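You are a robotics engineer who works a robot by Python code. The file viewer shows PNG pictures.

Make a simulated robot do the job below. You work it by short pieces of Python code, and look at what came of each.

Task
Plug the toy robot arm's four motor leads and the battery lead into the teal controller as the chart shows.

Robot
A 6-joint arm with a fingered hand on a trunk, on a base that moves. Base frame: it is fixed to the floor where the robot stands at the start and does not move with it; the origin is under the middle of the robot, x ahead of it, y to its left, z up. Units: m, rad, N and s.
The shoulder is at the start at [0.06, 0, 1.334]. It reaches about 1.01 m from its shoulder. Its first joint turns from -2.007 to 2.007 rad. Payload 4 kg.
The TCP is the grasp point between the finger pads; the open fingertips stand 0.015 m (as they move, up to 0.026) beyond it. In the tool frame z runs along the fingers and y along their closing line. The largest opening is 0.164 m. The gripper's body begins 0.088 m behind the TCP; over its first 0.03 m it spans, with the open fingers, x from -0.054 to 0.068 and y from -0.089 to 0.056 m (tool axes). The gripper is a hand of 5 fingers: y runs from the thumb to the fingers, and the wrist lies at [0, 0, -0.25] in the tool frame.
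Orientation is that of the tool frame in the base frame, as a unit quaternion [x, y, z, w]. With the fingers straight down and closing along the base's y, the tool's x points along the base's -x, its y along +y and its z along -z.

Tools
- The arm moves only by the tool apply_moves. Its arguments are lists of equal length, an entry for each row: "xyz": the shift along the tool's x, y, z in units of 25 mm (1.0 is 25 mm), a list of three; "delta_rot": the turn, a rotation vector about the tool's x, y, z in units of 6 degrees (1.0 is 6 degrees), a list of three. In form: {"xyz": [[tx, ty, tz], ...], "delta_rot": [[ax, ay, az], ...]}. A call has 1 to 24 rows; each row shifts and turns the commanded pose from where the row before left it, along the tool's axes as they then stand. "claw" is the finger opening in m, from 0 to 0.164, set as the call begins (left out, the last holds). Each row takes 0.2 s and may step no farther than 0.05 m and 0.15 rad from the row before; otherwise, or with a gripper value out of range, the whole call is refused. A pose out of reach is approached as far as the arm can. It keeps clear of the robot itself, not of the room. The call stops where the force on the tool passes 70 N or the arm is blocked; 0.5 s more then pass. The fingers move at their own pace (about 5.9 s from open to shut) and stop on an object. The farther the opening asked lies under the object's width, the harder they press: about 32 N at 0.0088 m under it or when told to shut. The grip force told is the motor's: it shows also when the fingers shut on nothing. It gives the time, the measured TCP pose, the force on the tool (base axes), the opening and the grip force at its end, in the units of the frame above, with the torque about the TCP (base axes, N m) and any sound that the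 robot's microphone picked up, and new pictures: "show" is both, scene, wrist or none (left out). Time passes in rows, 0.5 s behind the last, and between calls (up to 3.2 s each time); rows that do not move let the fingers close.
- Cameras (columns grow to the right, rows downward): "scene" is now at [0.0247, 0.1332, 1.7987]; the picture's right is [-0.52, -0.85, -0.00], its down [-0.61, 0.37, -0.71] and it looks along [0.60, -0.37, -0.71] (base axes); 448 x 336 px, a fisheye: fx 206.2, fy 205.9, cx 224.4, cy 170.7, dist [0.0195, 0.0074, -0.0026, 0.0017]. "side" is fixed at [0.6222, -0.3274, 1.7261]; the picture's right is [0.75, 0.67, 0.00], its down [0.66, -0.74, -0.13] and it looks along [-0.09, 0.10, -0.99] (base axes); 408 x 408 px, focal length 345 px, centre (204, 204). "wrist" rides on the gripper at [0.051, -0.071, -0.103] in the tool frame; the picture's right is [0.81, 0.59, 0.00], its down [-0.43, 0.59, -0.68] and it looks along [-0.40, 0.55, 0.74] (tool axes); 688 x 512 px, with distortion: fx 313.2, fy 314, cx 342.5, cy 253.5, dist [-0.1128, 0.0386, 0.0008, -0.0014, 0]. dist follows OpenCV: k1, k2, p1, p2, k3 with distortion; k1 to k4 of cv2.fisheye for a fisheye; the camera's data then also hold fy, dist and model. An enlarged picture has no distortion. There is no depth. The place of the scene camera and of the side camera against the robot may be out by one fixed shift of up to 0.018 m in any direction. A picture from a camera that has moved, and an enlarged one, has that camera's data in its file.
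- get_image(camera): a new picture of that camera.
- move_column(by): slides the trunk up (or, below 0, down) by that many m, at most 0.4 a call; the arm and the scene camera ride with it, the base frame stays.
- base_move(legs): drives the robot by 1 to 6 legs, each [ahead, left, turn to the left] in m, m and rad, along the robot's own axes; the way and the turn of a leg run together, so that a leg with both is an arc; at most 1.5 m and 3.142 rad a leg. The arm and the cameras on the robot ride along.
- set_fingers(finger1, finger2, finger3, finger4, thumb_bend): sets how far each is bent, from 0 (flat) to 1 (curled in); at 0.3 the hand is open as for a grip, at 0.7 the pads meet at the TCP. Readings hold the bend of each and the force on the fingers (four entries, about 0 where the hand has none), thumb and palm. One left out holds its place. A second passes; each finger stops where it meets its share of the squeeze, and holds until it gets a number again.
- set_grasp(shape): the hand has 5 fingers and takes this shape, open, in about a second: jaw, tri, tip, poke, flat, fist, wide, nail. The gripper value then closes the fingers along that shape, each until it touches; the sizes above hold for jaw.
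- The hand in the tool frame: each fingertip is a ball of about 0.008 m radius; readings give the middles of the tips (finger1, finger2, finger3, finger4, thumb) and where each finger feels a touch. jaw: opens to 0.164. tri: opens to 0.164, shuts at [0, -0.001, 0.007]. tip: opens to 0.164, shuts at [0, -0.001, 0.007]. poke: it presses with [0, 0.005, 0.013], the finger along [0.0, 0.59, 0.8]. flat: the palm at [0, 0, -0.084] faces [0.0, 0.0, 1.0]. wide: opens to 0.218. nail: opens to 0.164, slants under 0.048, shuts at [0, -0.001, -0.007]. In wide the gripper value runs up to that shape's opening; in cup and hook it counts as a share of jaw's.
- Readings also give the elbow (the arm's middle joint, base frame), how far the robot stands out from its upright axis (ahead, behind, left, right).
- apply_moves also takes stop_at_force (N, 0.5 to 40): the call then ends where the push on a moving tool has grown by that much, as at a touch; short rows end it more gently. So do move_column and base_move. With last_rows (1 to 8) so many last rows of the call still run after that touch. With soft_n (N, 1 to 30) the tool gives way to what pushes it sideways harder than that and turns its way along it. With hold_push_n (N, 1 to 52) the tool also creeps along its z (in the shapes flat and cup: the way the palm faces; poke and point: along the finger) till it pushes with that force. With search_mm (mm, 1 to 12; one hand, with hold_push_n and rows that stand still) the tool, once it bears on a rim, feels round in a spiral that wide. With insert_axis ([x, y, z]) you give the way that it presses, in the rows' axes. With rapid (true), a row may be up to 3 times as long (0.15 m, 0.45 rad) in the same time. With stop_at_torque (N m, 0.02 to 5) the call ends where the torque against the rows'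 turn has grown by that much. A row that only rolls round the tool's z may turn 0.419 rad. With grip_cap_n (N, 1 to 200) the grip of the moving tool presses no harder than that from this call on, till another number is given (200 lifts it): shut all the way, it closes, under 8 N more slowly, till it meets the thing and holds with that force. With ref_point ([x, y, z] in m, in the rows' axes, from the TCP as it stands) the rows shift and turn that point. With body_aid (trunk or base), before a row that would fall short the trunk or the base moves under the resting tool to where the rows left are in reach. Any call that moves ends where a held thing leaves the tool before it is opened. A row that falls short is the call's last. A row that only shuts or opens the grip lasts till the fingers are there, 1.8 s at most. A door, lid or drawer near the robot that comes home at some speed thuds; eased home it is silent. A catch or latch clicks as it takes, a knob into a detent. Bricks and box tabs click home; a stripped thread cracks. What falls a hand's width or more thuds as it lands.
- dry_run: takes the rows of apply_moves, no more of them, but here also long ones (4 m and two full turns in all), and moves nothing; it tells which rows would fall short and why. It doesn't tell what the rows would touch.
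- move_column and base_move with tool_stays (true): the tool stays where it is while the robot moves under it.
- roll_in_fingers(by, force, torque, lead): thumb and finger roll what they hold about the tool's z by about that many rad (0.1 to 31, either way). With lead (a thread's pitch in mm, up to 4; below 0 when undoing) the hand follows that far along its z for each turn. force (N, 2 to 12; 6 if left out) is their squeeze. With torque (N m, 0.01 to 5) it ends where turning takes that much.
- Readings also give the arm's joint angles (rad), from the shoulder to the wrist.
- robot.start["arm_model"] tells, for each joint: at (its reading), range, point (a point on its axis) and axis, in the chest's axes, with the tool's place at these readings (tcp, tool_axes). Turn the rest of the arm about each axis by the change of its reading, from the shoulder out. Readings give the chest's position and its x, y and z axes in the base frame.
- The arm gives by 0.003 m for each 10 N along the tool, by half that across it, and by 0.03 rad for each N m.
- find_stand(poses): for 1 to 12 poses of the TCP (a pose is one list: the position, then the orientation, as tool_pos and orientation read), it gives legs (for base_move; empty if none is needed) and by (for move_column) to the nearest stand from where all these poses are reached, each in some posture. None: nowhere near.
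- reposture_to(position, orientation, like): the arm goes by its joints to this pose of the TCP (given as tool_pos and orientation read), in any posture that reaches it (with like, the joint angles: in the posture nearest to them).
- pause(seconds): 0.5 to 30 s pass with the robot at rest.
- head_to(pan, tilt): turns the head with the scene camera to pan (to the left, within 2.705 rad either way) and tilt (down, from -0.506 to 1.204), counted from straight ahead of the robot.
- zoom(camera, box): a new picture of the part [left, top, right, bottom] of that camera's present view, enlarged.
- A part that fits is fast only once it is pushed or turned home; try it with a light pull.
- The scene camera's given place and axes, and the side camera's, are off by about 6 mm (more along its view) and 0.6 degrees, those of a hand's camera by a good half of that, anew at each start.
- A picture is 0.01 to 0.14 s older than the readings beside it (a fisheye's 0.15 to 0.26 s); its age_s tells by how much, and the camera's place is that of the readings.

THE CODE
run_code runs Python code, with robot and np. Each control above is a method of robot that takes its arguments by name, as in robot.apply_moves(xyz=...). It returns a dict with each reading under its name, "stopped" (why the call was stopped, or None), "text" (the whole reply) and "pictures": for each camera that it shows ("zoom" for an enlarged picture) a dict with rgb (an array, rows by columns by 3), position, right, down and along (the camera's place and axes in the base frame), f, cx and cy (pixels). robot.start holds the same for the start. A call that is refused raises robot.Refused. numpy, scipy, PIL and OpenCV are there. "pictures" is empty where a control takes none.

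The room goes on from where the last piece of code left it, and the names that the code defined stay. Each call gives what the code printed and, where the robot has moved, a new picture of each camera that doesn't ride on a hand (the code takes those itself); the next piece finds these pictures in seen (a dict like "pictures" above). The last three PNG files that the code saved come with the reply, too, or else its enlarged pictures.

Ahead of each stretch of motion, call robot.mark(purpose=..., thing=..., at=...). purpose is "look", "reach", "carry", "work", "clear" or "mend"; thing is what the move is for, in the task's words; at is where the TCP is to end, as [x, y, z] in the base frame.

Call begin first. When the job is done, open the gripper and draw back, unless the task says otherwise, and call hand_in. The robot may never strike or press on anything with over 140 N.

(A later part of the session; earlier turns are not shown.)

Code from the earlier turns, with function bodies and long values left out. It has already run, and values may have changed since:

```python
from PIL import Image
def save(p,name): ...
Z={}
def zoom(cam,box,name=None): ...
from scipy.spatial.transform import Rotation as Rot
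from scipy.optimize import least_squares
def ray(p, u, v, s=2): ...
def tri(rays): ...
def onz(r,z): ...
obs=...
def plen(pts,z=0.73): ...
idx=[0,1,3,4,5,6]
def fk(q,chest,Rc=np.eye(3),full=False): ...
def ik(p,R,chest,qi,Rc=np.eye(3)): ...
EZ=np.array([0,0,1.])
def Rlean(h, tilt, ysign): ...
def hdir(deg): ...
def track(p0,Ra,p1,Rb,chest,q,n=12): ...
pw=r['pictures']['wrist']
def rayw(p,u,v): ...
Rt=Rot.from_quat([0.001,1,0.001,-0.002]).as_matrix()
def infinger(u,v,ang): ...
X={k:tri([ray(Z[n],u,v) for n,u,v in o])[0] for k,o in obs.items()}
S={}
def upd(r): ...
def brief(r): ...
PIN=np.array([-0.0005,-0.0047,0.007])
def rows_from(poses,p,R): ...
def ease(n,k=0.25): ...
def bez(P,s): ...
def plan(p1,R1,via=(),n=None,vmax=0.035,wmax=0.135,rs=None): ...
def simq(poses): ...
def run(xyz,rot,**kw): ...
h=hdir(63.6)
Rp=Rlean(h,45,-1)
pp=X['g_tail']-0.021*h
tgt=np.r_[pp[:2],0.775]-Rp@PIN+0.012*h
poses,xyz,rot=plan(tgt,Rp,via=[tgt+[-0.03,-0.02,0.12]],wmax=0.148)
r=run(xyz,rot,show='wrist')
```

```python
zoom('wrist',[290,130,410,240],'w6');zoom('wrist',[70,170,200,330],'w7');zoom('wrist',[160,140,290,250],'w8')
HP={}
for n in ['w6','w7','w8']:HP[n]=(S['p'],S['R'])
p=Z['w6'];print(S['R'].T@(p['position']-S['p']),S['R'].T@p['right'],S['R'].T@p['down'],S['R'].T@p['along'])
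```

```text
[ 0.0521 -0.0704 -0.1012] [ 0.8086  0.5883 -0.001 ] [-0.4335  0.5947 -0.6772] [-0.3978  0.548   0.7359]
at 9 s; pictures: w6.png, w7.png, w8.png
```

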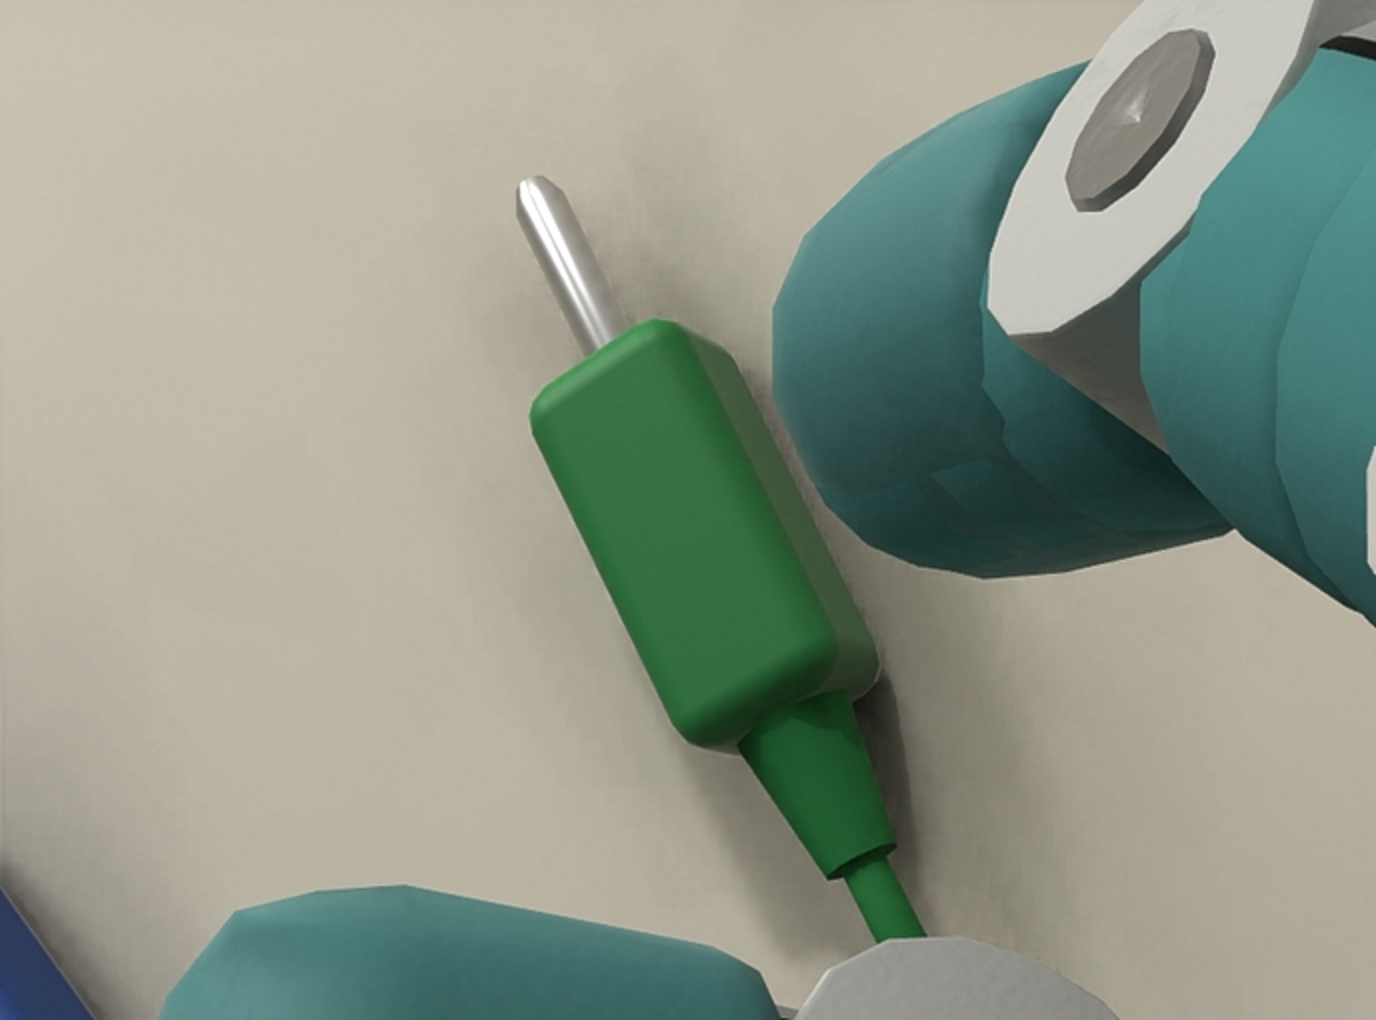

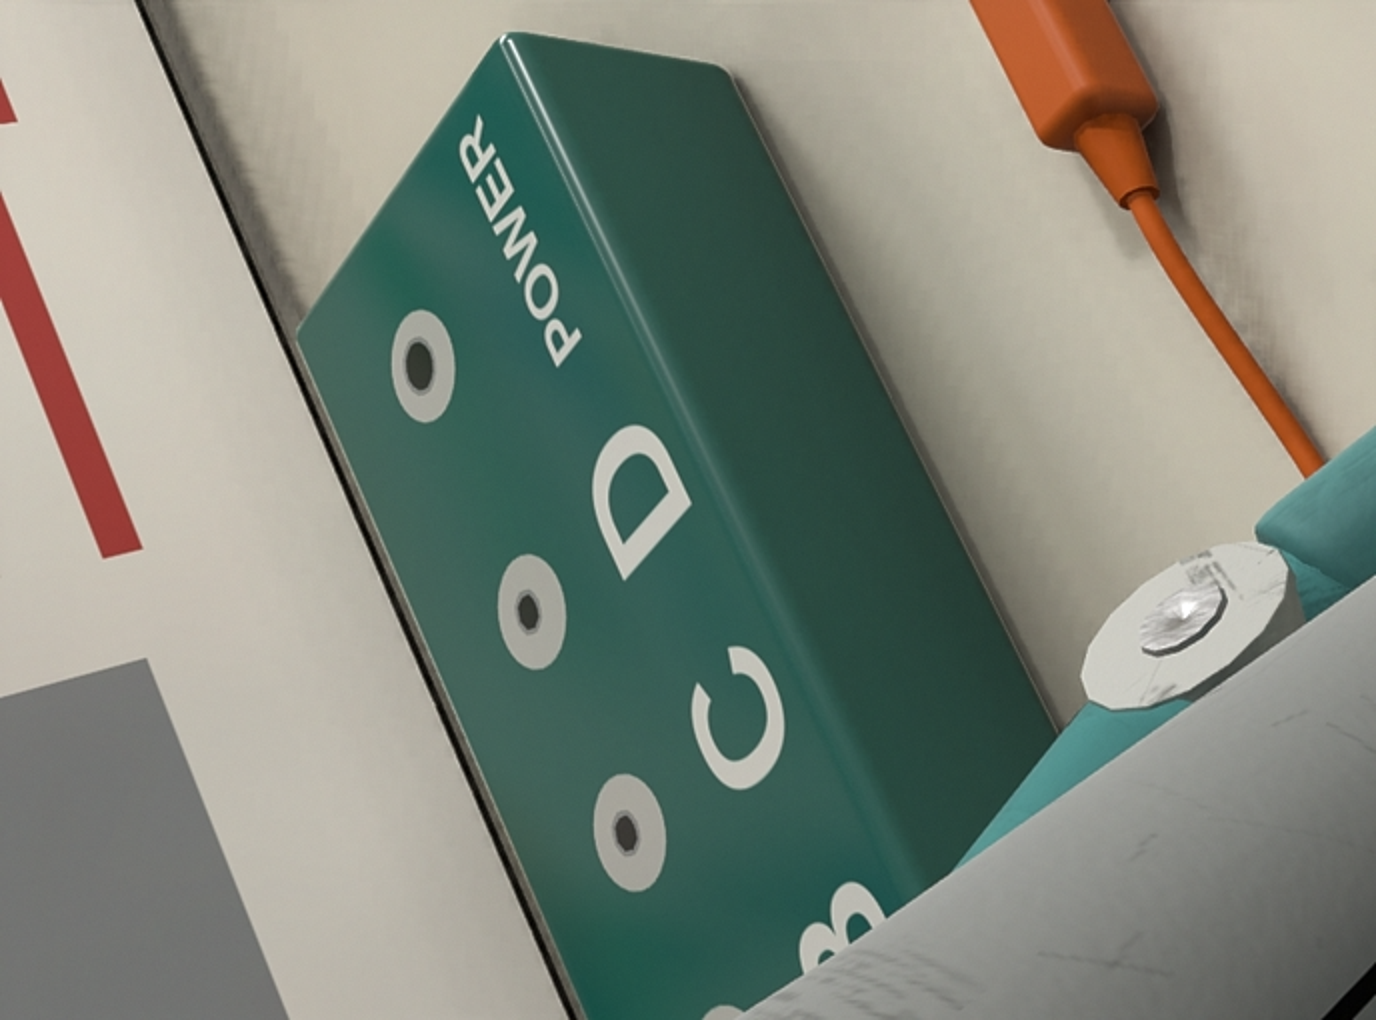

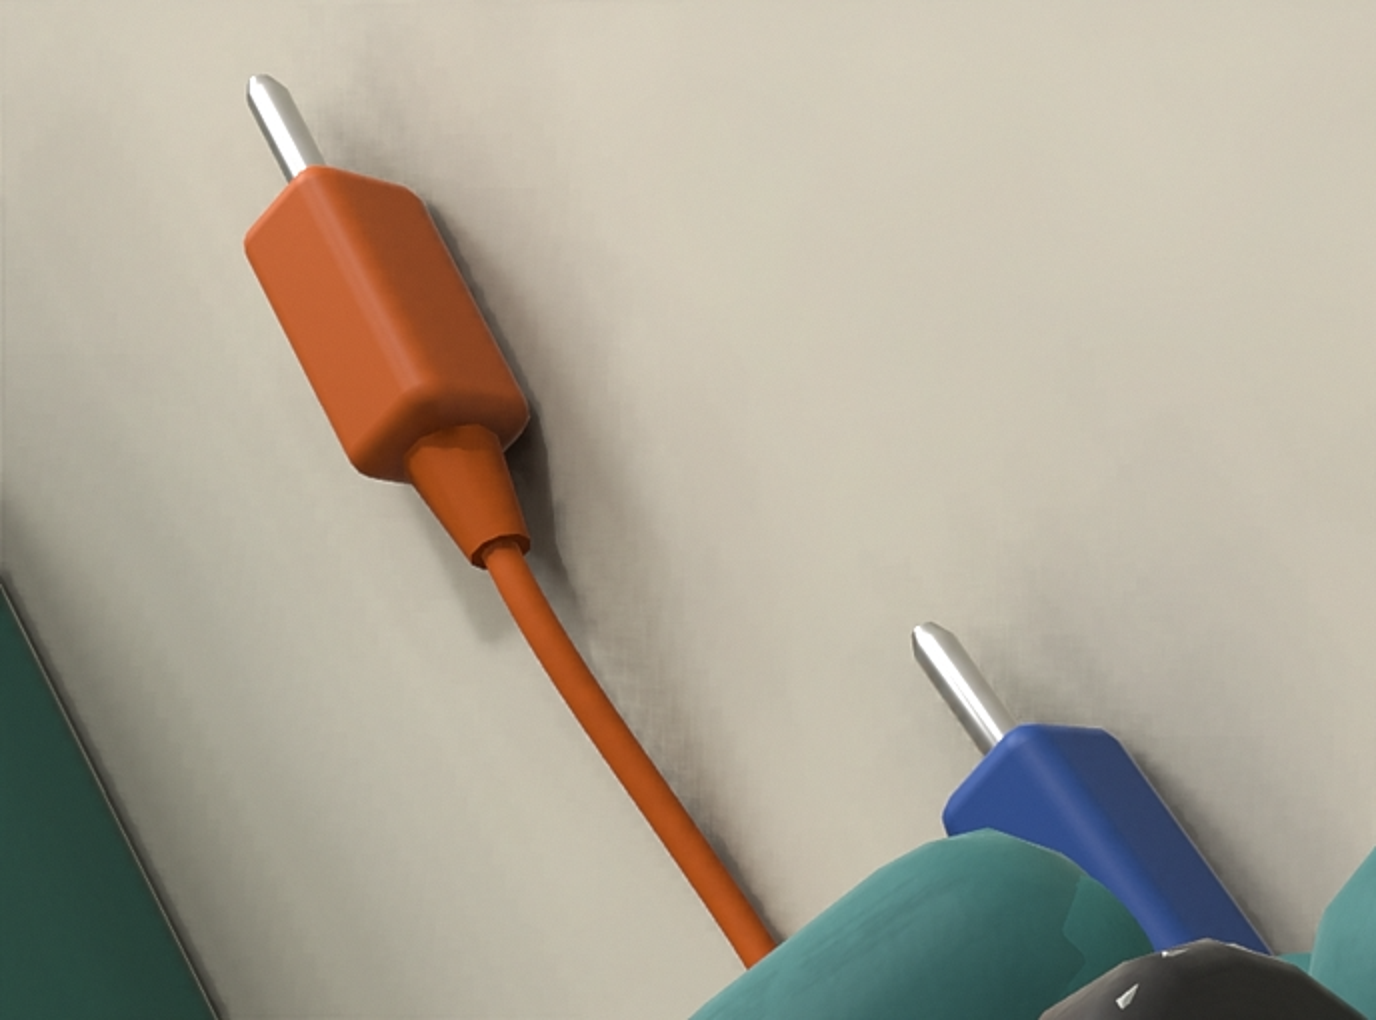

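```python
for n in ['w1','w4','w6']: print(n,Z[n]['position'])
print(pw['position'])
obs['P']+=[('w4',555,626),('w7',422,366)];obs['D']+=[('w4',762,795),('w7',531,612)];obs['C']+=[('w7',629,832)]
obs['o_tip']+=[('w4',1241,328),('w8',255,78)];obs['o_tail']+=[('w8',501,553)];obs['b_tip']+=[('w8',921,626)]
obs['g_tip']+=[('w6',530,180)];obs['g_tail']+=[('w6',862,862)]
obs['r_tip']+=[('w5',889,714)];obs['r_tail']+=[('w5',606,379)]
CAM=np.array([0.051,-0.071,-0.103])
def Rc(p):
    M=np.c_[p['right'],p['down'],p['along']];u,_,v=np.linalg.svd(M);return u@v
RCT=np.mean([Rt.T@Rc(Z['w1']),S['R'].T@Rc(Z['w6'])],axis=0);u_,_,v_=np.linalg.svd(RCT);RCT=u_@v_
def corr(p,e):
    R=Rc(p);return np.array(p['position'])+R@e[:3],R@Rot.from_rotvec(e[3:]).as_matrix()
def proj(p,e,x,s=2):
    o,R=corr(p,e);d=R.T@(x-o);return np.array([p['cx']+p['f']*d[0]/d[2],p['cy']+p['f']*d[1]/d[2]])*s,d[2]
E={'w':np.zeros(6),'s':np.zeros(6),'c':np.zeros(6)}
def BA(verbose=True):
    names=list(obs)
    def f(x,pr=False):
        e={'w':x[:6],'s':x[6:12],'c':x[12:18]};res=[x[:3]/0.002,x[3:6]/0.004,x[6:9]/0.008,x[9:12]/0.007,x[12:15]/0.008,x[15:18]/0.007]
        for i,k in enumerate(names):
            for n,u,v in obs[k]:
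                uv,d=proj(Z[n],e[n[0]],x[18+3*i:21+3*i]);er=(uv-[u,v])/2/Z[n]['f']*d
                res.append(er/(0.0003 if n[0]=='w' else 0.0005))
                if pr and np.linalg.norm(er)>0.0007:print('  res',k,n,er*1000)
        return np.concatenate(res)
    s=least_squares(f,np.r_[E['w'],E['s'],E['c'],np.concatenate([X[k] for k in names])],x_scale=0.001)
    x=s.x;E['w'],E['s'],E['c']=x[:6],x[6:12],x[12:18];sd=np.sqrt(np.diag(np.linalg.inv(s.jac.T@s.jac)))
    for i,k in enumerate(names):
        X[k]=x[18+3*i:21+3*i]
        if verbose:print(k,X[k],sd[18+3*i:21+3*i])
    f(x,True);print(E,'cost',s.cost,'cam shift in tool',RCT@E['w'][:3])
BA()
```

```text
w1 [ 0.201  -0.4758  1.1514]
w4 [ 0.1985 -0.4758  1.0221]
w6 [ 0.4568 -0.1457  0.8982]
[ 0.2005 -0.4762  1.1526]
A [ 0.678  -0.2543  0.753 ] [0.0017 0.0009 0.0013]
B [ 0.6669 -0.2867  0.753 ] [0.0017 0.0008 0.0013]
C [ 0.6559 -0.319   0.753 ] [0.0017 0.0008 0.0012]
D [ 0.6449 -0.3515  0.753 ] [0.0017 0.0007 0.0011]
P [ 0.6317 -0.3897  0.7532] [0.0017 0.0007 0.0011]
o_tip [ 0.5323 -0.3596  0.7291] [0.0017 0.0007 0.0011]
b_tip [ 0.53   -0.2714  0.7288] [0.0017 0.0008 0.0012]
g_tip [ 0.466  -0.2376  0.7284] [0.0017 0.0008 0.0012]
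y_tip [ 0.4379 -0.1833  0.7277] [0.0018 0.0009 0.0012]
r_tip [ 0.4317 -0.4093  0.7284] [0.0017 0.0007 0.0012]
o_tail [ 0.5503 -0.3126  0.7287] [0.0017 0.0007 0.0012]
b_tail [ 0.5416 -0.223   0.7288] [0.0017 0.0008 0.0013]
g_tail [ 0.4883 -0.1924  0.7286] [0.0017 0.0008 0.0012]
y_tail [ 0.4484 -0.1346  0.7286] [0.0018 0.0009 0.0013]
r_tail [ 0.4214 -0.4534  0.7286] [0.0017 0.0007 0.0012]
  res o_tail s1 [-0.0117 -0.7105]
  res b_tail c1 [-0.062   0.8281]
{'w': array([ 0.0042,  0.0054, -0.0007,  0.0079, -0.0027, -0.0009]), 's': array([-0.0025,  0.0024, -0.0105, -0.0013, -0.0022, -0.0034]), 'c': array([-0.0023,  0.0044, -0.0068,  0.0041,  0.0071, -0.0035])} cost 28.733695153114763 cam shift in tool [ 0.0014  0.0053 -0.0042]
at 9 s; pictures: none, as the robot has not moved
```

```python
from PIL import ImageDraw
def plugpts(tip,ax,up,W=0.013,H=0.012,Lp=0.014,Lb=0.025,Lt=0.0505):
    # ax: from tip to tail
    sd=np.cross(up,ax);sd/=np.linalg.norm(sd);up=np.cross(ax,sd);seg=[(tip,tip+ax*Lt)]
    c=lambda i,j,k:tip+ax*(Lp+Lb*i)+sd*W*(j-.5)+up*H*(k-.5)
    for a in (0,1):
        for b in (0,1):seg+=[(c(0,a,b),c(1,a,b)),(c(a,0,b),c(a,1,b)),(c(a,b,0),c(a,b,1))]
    return seg
def overlay(n,segs=(),balls=(),out='ov.png'):
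    p=Z[n];im=Image.fromarray(p['rgb']);im=im.resize((im.width*2,im.height*2),Image.BICUBIC);d=ImageDraw.Draw(im);e=E[n[0]]
    for a,b in segs:d.line([tuple(proj(p,e,a)[0]),tuple(proj(p,e,b)[0])],fill=(255,0,255),width=1)
    for c,rad in balls:
        (u,v),z=proj(p,e,c);rr=2*p['f']*rad/z;d.ellipse([u-rr,v-rr,u+rr,v+rr],outline=(255,0,0))
    im.save(out)
def unit(v):return v/np.linalg.norm(v)
tips=[S['p']+S['R']@np.array(t) for t in S['r']['fingertips']]
overlay('w6',plugpts(X['g_tip'],unit(X['g_tail']-X['g_tip']),EZ),[(t,0.008) for t in tips],'ov1.png')
overlay('w8',plugpts(X['o_tip'],unit(X['o_tail']-X['o_tip']),EZ),[(t,0.008) for t in tips],'ov2.png')
overlay('s6',plugpts(X['g_tip'],unit(X['g_tail']-X['g_tip']),EZ),[(t,0.008) for t in tips],'ov3.png')
print(fk(np.array(S['r']['joint angles']),np.array(S['r']['chest position']),np.array(S['r']['chest axes']).T)[0],S['p'])
```

```text
[ 0.4927 -0.1886  0.7769] [ 0.4937 -0.1883  0.7768]
at 9 s; pictures: ov1.png, ov2.png, ov3.png
```

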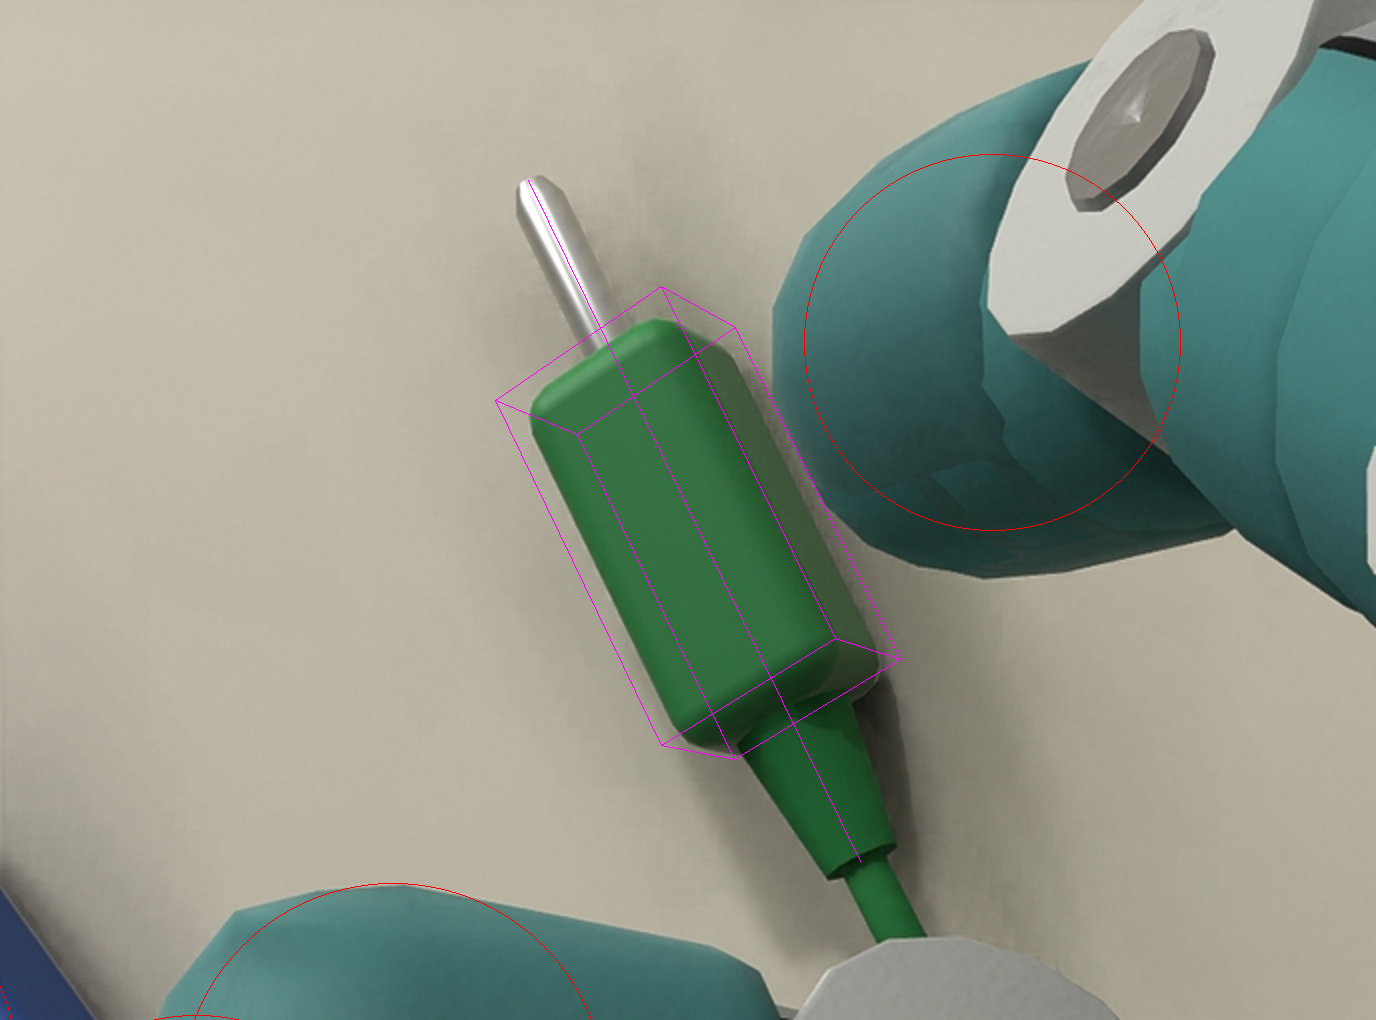

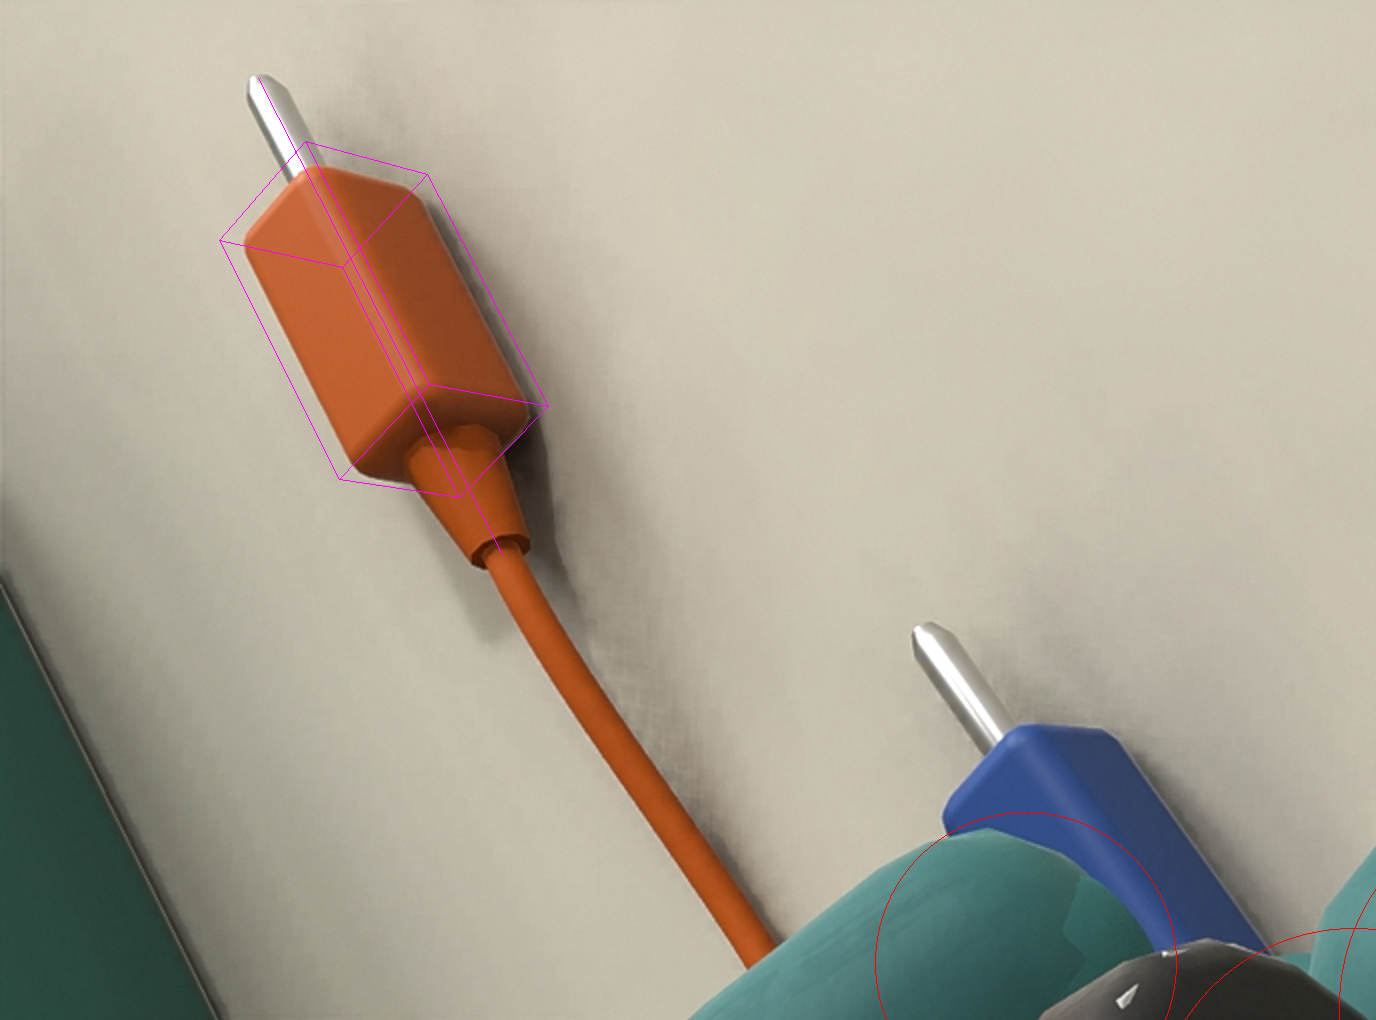

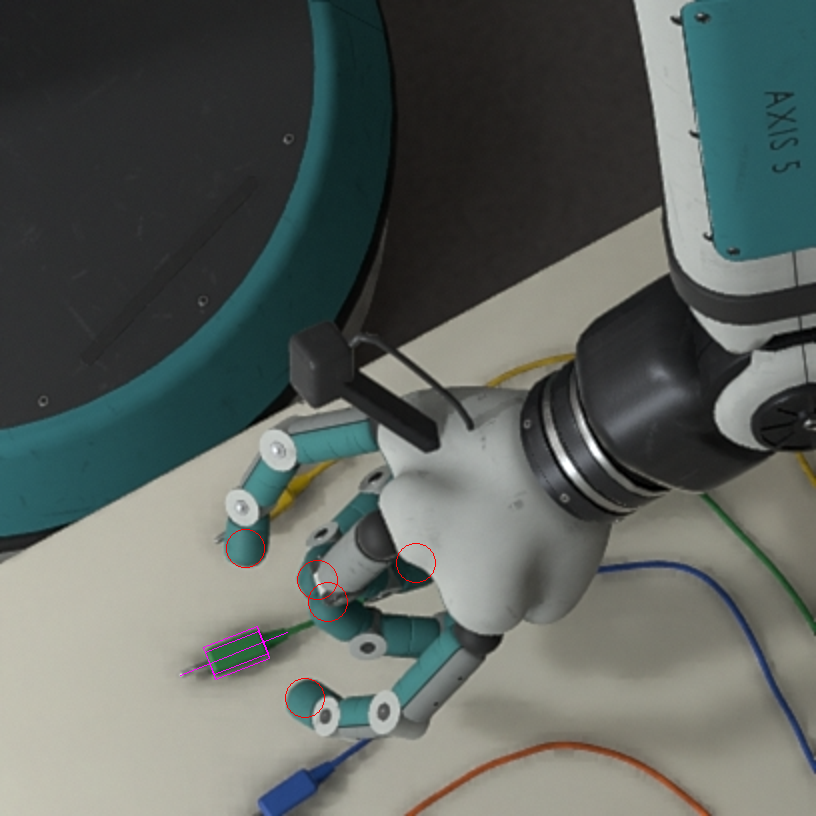

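```python
def pose_est():
    # average of the independent readings of the TCP
    r=S['r'];a=np.array(r['tool_pos'])
    b=fk(np.array(r['joint angles']),np.array(r['chest position']),np.array(r['chest axes']).T)[0]
    w=robot.get_image(camera='wrist')['pictures']['wrist'];c=np.array(w['position'])-S['R']@np.array([0.0515,-0.0707,-0.1026])
    S['w']=w;S['p']=(a+b+c)/3
    return a,b,c
h=unit((X['g_tail']-X['g_tip'])*[1,1,0]);Rp=Rlean(h,45,-1);pp=X['g_tip']+0.028*h
robot.mark(purpose='reach',thing='green shoulder motor lead plug',at=(np.r_[pp[:2],0.7315]-Rp@PIN).tolist())
r=upd(robot.set_fingers(finger1=0.65,finger4=0.65));brief(r)
print(pose_est())
tgt=np.r_[pp[:2],0.737]-Rp@PIN
poses,xyz,rot=plan(tgt,Rp,via=[tgt+[0,0,0.02]],n=6)
r=run(xyz,rot);print(tgt,pose_est())
zoom('wrist',[260,130,400,250],'w9');save(S['w'],'w.png')
```

```text
t 10.2 stopped: None pos [ 0.4937 -0.1881  0.7768] F [-0.07, -0.02, 0.01] T [-0.01, 0.0, -0.02] 
  bend [0.65, 0.86, 0.86, 0.65, 1.0] ff [0.1, 0.0, 0.0, 0.1, 0.1, 0.0] q [0.061, 1.124, 0.0, 1.665, -0.911, 0.965, -0.396] 
  tips [[0.0177, -0.0061, 0.0066], [0.0051, -0.0133, -0.0252], [-0.0049, -0.0131, -0.0257], [-0.0179, -0.0061, 0.0071], [0.0005, 0.0294, -0.0417]]
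(array([ 0.4937, -0.1881,  0.7768]), array([ 0.4927, -0.1886,  0.7769]), array([ 0.4928, -0.1886,  0.7756]))
t 11.9 stopped: None pos [ 0.481  -0.2031  0.74  ] F [-0.3, 0.0, -0.1] T [-0.01, -0.03, 0.0] 
  bend [0.65, 0.86, 0.86, 0.65, 1.0] ff [0.1, 0.0, 0.1, 0.1, 0.0, 0.0] q [0.093, 1.21, 0.0, 1.635, -0.977, 0.925, -0.344] 
  tips [[0.0177, -0.0061, 0.0066], [0.0051, -0.0133, -0.0252], [-0.0049, -0.0131, -0.0257], [-0.0179, -0.0061, 0.0071], [0.0005, 0.0294, -0.0417]]
[ 0.4816 -0.2048  0.7386] (array([ 0.481 , -0.2031,  0.74  ]), array([ 0.4804, -0.2049,  0.739 ]), array([ 0.4808, -0.2037,  0.7392]))
at 12 s; pictures: scene, side, w9.png, w.png
```

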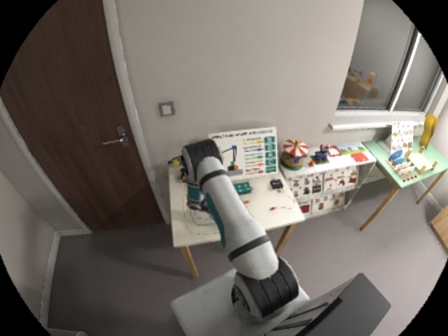

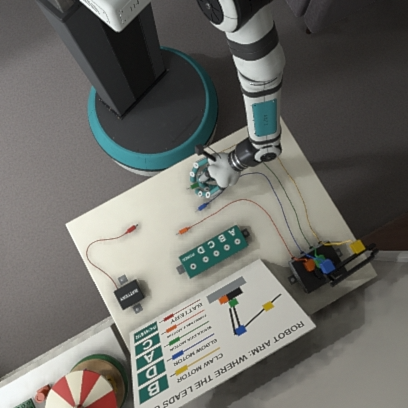

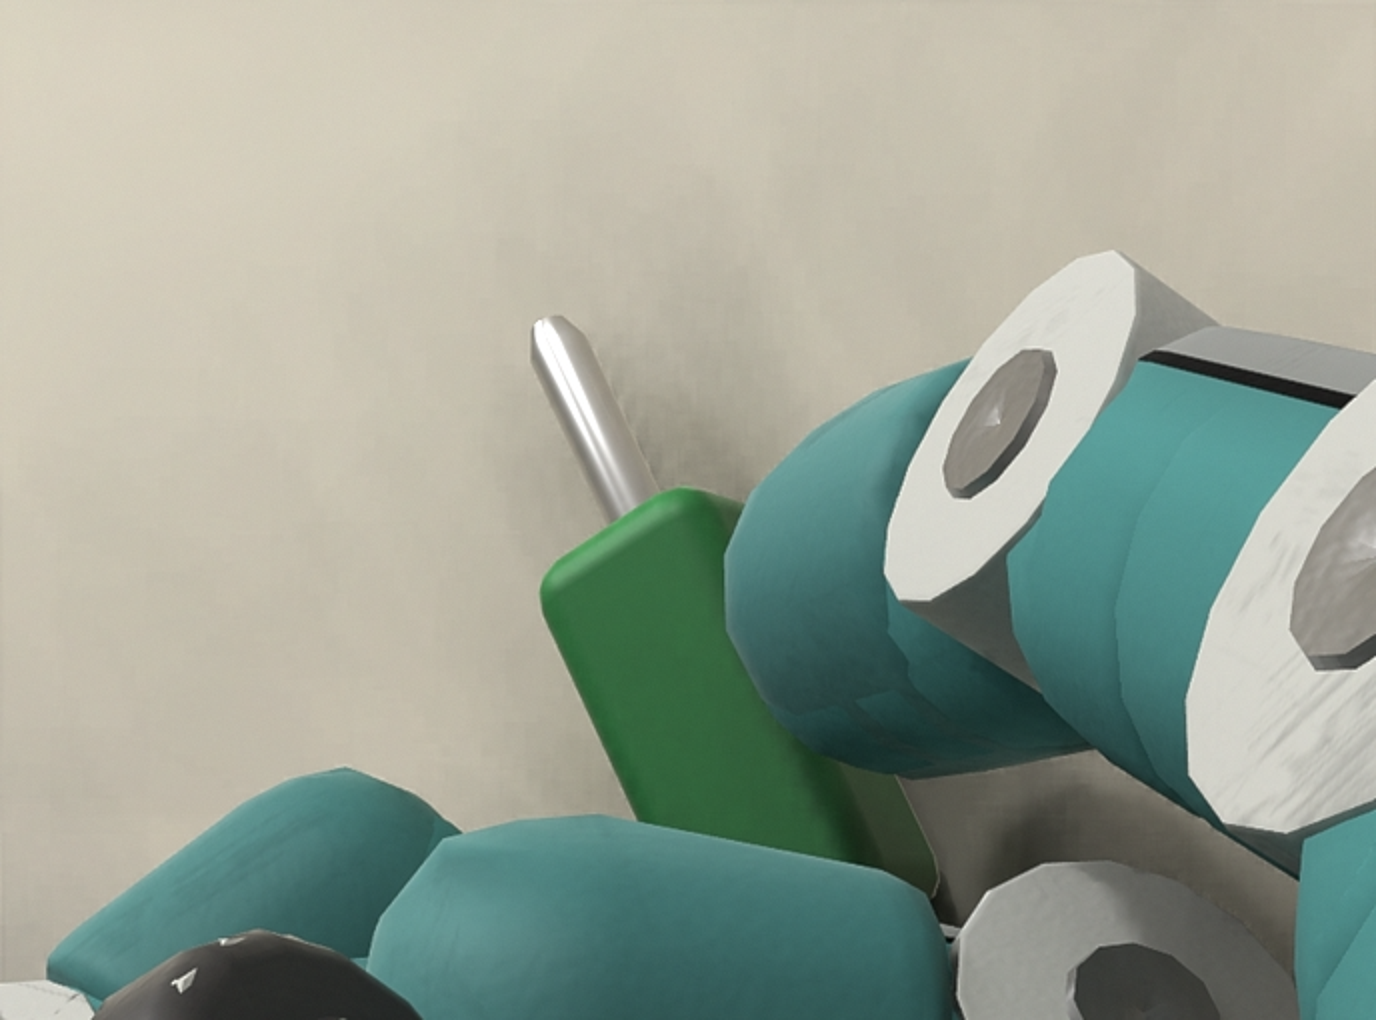

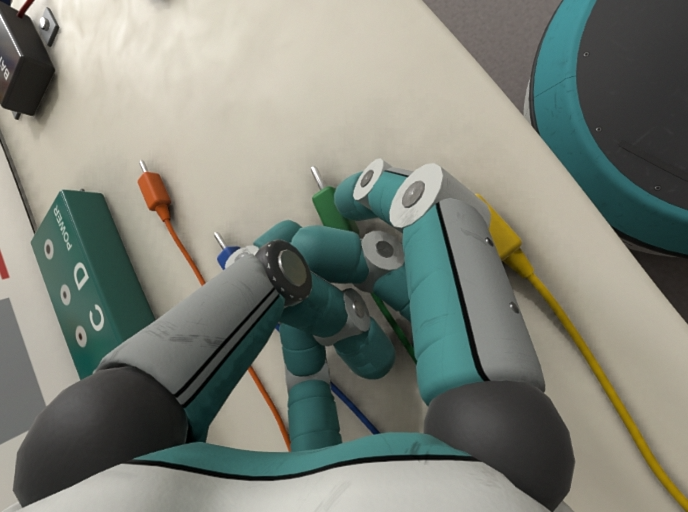

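```python
CAM=np.array([0.0515,-0.0707,-0.1026]);PIN=np.array([0,-0.0047,0.007])
def tray(n,u,v,s=2):
    # ray in the tool frame
    p=Z[n];e=E['w'];R=RCT@Rot.from_rotvec(e[3:]).as_matrix()
    return CAM+RCT@e[:3],unit(R@np.array([(u/s-p['cx'])/p['f'],(v/s-p['cy'])/p['f'],1]))
def cray(n,u,v,s=2):
    p=Z[n];o,R=corr(p,E[n[0]]);return o,unit(R@np.array([(u/s-p['cx'])/p['f'],(v/s-p['cy'])/p['f'],1]))
def wray(n,u,v):
    o,d=tray(n,u,v);return S['p']+S['R']@o,S['R']@d
t=onz(wray('w9',546,319),0.7285);d=t-(S['p']+S['R']@PIN);print(t,'lateral',d@S['R'][:,0],'along',d@h,'up',d[2])
def shift(d,n=1,**kw):
    d=np.array(d,float);return run([(S['R'].T@d/n/0.025).tolist()]*n,[[0,0,0]]*n,**kw)
if abs(d@S['R'][:,0])<0.002:
    r=shift([0,0,-0.010],10,stop_at_force=2.5);print(r['text']);print(pose_est())
    zoom('wrist',[260,130,400,250],'w10')
```

```text
[ 0.4652 -0.2364  0.7285] lateral -0.0003030117000870377 along -0.02772386233539927 up -0.00931287582516871
t 14.7 stopped: stopped in row 10: the force on the tool changed by as much as was asked; the commanded pose now lies on the row's line, as far along as the tool got pos [ 0.4817 -0.2055  0.7309] F [0.4, 0.0, 1.4] T [-0.02, 0.0, 0.04] 
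  bend [0.65, 0.86, 0.86, 0.65, 1.0] ff [0.7, 0.0, 0.0, 0.7, 0.0, 0.0] q [0.094, 1.232, 0.0, 1.616, -0.983, 0.922, -0.34] 
  tips [[0.0172, -0.0056, 0.0067], [0.0051, -0.0133, -0.0252], [-0.0049, -0.0131, -0.0257], [-0.0165, -0.0056, 0.0069], [0.0005, 0.0294, -0.0417]]
clock: 14.7
tool_pos: [0.4817, -0.2055, 0.7309]
orientation: [0.21, 0.899, -0.374, -0.085]
force: [0.4, 0.0, 1.4]
wrist_torque: [-0.02, 0.0, 0.04]
gripper_width: 0.0465
gripper_force: 1.0
shape: fingers
bend: [0.65, 0.86, 0.86, 0.65, 1.0]
finger forces: [0.7, 0.0, 0.0, 0.7, 0.0, 0.0]
fingertips: [[0.0172, -0.0056, 0.0067], [0.0051, -0.0133, -0.0252], [-0.0049, -0.0131, -0.0257], [-0.0165, -0.0056, 0.0069], [0.0005, 0.0294, -0.0417]]
touch: [[0.0177, -0.0011, 0.0159], -, -, [-0.0167, -0.0012, 0.0158], -]
joint angles: [0.094, 1.232, 0.0, 1.616, -0.983, 0.922, -0.34]
elbow: [0.4046, -0.0351, 1.284]
joints allow a turn about the tool's z of: [3.316, -2.618]
trunk travel left (down, up): [-0.732, 0.258]
robot x, y, heading: [0.0007, -0.0024, -0.0]
stands out: [0.623, 0.308, 0.308, 0.308]
chest position: [0.0024, 0.0, 1.2029]
chest axes: [[1.0, 0.0, -0.0019], [0.0, 1.0, -0.0005], [0.0019, 0.0005, 1.0]]
head pan, tilt: [-0.545, 0.787]
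stopped in row 10: the force on the tool changed by as much as was asked; the commanded pose now lies on the row's line, as far along as the tool got
(array([ 0.4817, -0.2055,  0.7309]), array([ 0.4816, -0.2057,  0.7309]), array([ 0.4805, -0.2055,  0.7324]))
at 15 s; pictures: scene, side, w10.png
```

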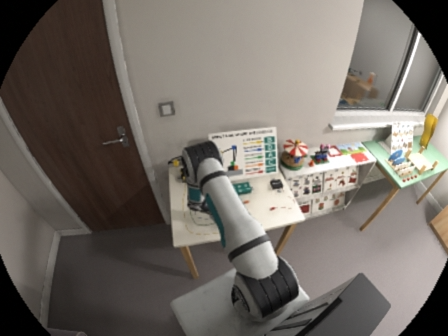

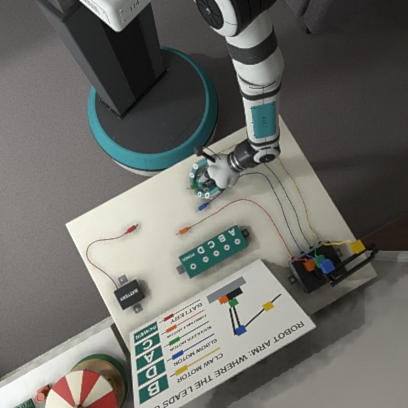

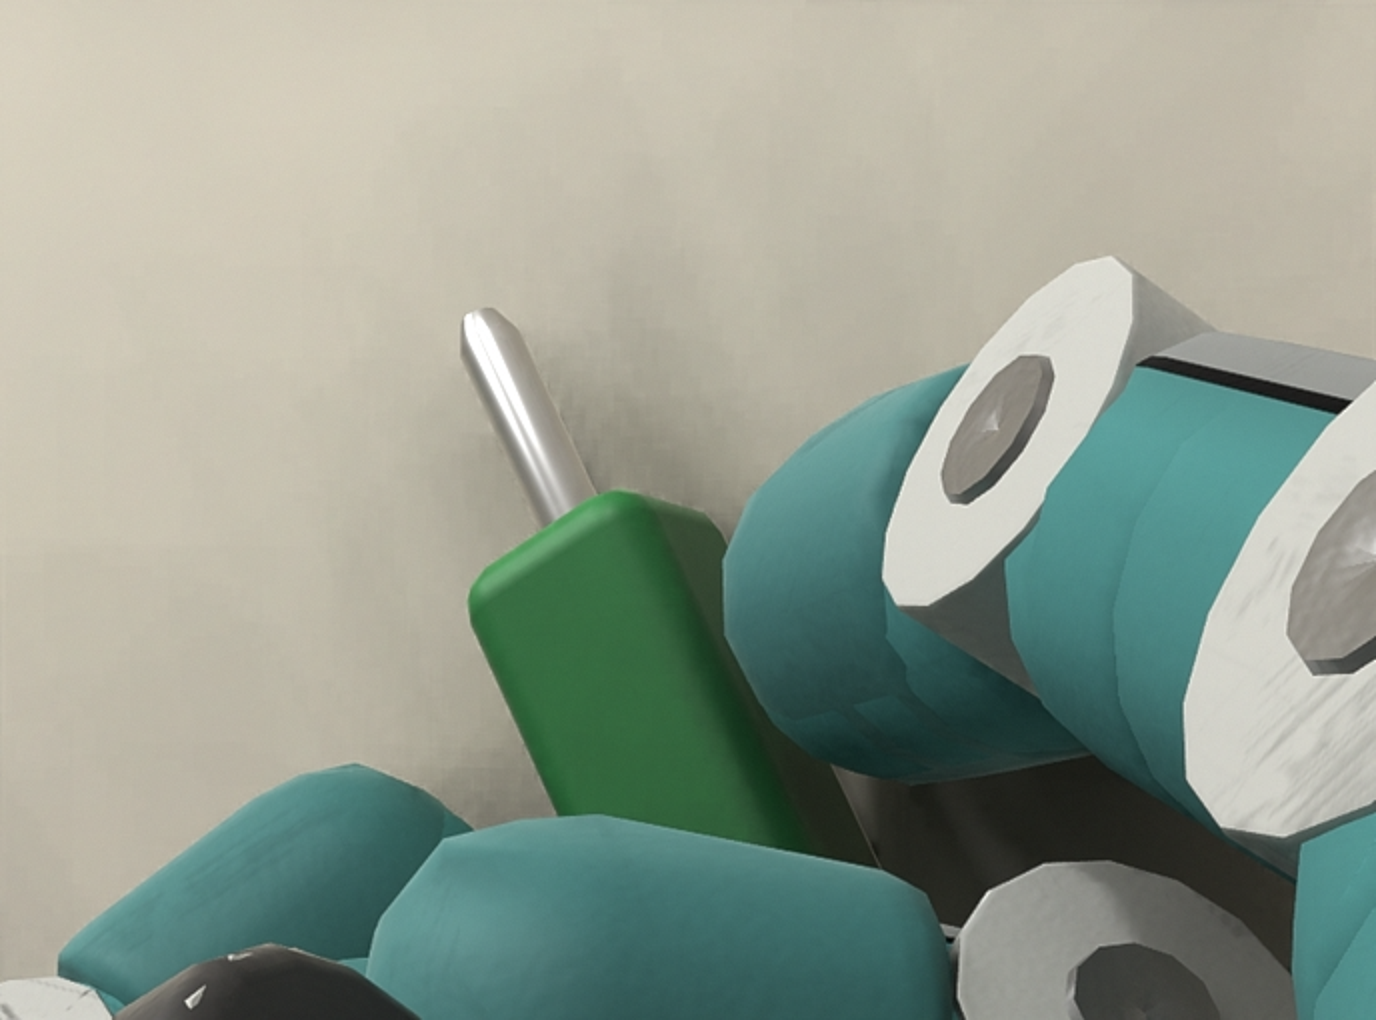

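```python
r=upd(robot.set_fingers(finger1=0.7,finger4=0.7));print(r['text'])
print(pose_est());zoom('wrist',[260,130,400,250],'w11')
```

```text
clock: 15.6
tool_pos: [0.4811, -0.206, 0.7326]
orientation: [0.21, 0.898, -0.376, -0.087]
force: [-0.9, -0.2, 5.8]
mean force: [0.07, -0.04, 4.69]
wrist_torque: [-0.09, 0.02, -0.01]
gripper_width: 0.0465
gripper_force: 3.6
shape: fingers
bend: [0.66, 0.86, 0.86, 0.66, 1.0]
finger forces: [3.2, 0.1, 0.1, 4.0, 0.0, 0.1]
fingertips: [[0.0129, -0.0052, 0.0083], [0.0051, -0.0133, -0.0252], [-0.0049, -0.0131, -0.0257], [-0.0133, -0.0053, 0.0084], [-0.0003, 0.0294, -0.0424]]
touch: [[0.0133, -0.0012, 0.0166], -, -, [-0.0126, -0.0008, 0.0159], -]
joint angles: [0.094, 1.23, 0.0, 1.616, -0.983, 0.925, -0.34]
elbow: [0.4049, -0.0337, 1.2851]
trunk travel left (down, up): [-0.732, 0.258]
robot x, y, heading: [0.0007, -0.0024, -0.0]
stands out: [0.623, 0.308, 0.308, 0.308]
chest position: [0.0021, 0.0001, 1.203]
chest axes: [[1.0, 0.0, -0.0015], [0.0, 1.0, -0.0007], [0.0015, 0.0007, 1.0]]
head pan, tilt: [-0.545, 0.787]
(array([ 0.4811, -0.206 ,  0.7326]), array([ 0.482 , -0.2061,  0.7327]), array([ 0.48  , -0.2058,  0.7334]))
at 16 s; pictures: scene, side, w11.png
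```

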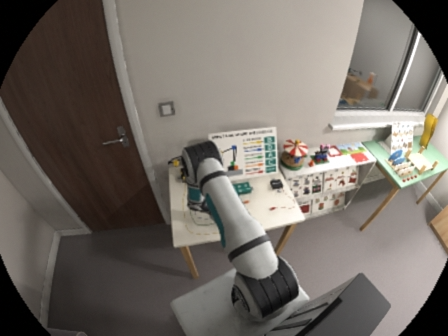

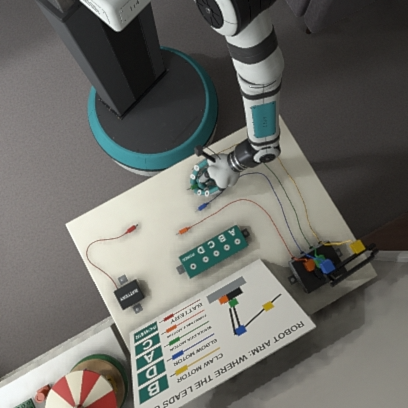

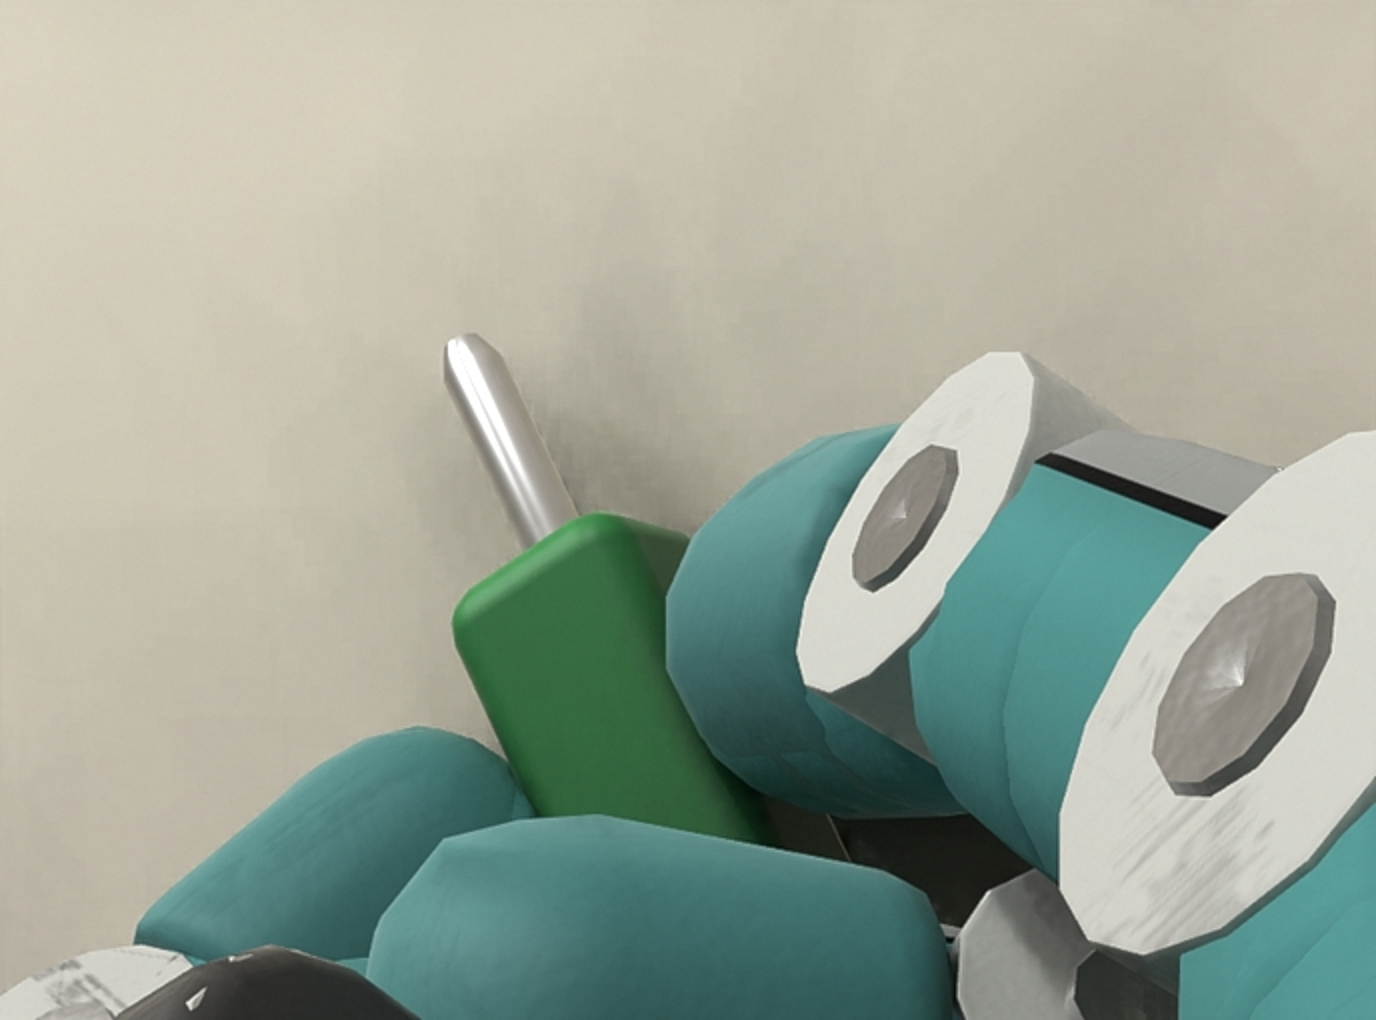

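```python
r=shift([0,0,0.0015],2);print(r['touch'] if 'touch' in r else None,r['gripper_force'])
print(pose_est());zoom('wrist',[260,130,400,250],'w12')
```

```text
t 16.4 stopped: None pos [ 0.4802 -0.2053  0.734 ] F [-0.4, -0.4, 4.7] T [-0.04, 0.04, 0.0] 
  bend [0.66, 0.86, 0.86, 0.66, 1.0] ff [1.9, 0.0, 0.0, 2.7, 0.1, 0.1] q [0.093, 1.227, 0.0, 1.623, -0.983, 0.923, -0.339] 
  tips [[0.0152, -0.004, 0.0072], [0.0051, -0.0133, -0.0252], [-0.0049, -0.0131, -0.0257], [-0.0136, -0.0045, 0.0092], [-0.0003, 0.0294, -0.0424]]
[[0.0163, 0.0009, 0.0181], None, None, [-0.015, 0.0015, 0.018], None] 2.8
(array([ 0.4802, -0.2053,  0.734 ]), array([ 0.4801, -0.2053,  0.7328]), array([ 0.4785, -0.2048,  0.7324]))
at 16 s; pictures: scene, side, w12.png
```

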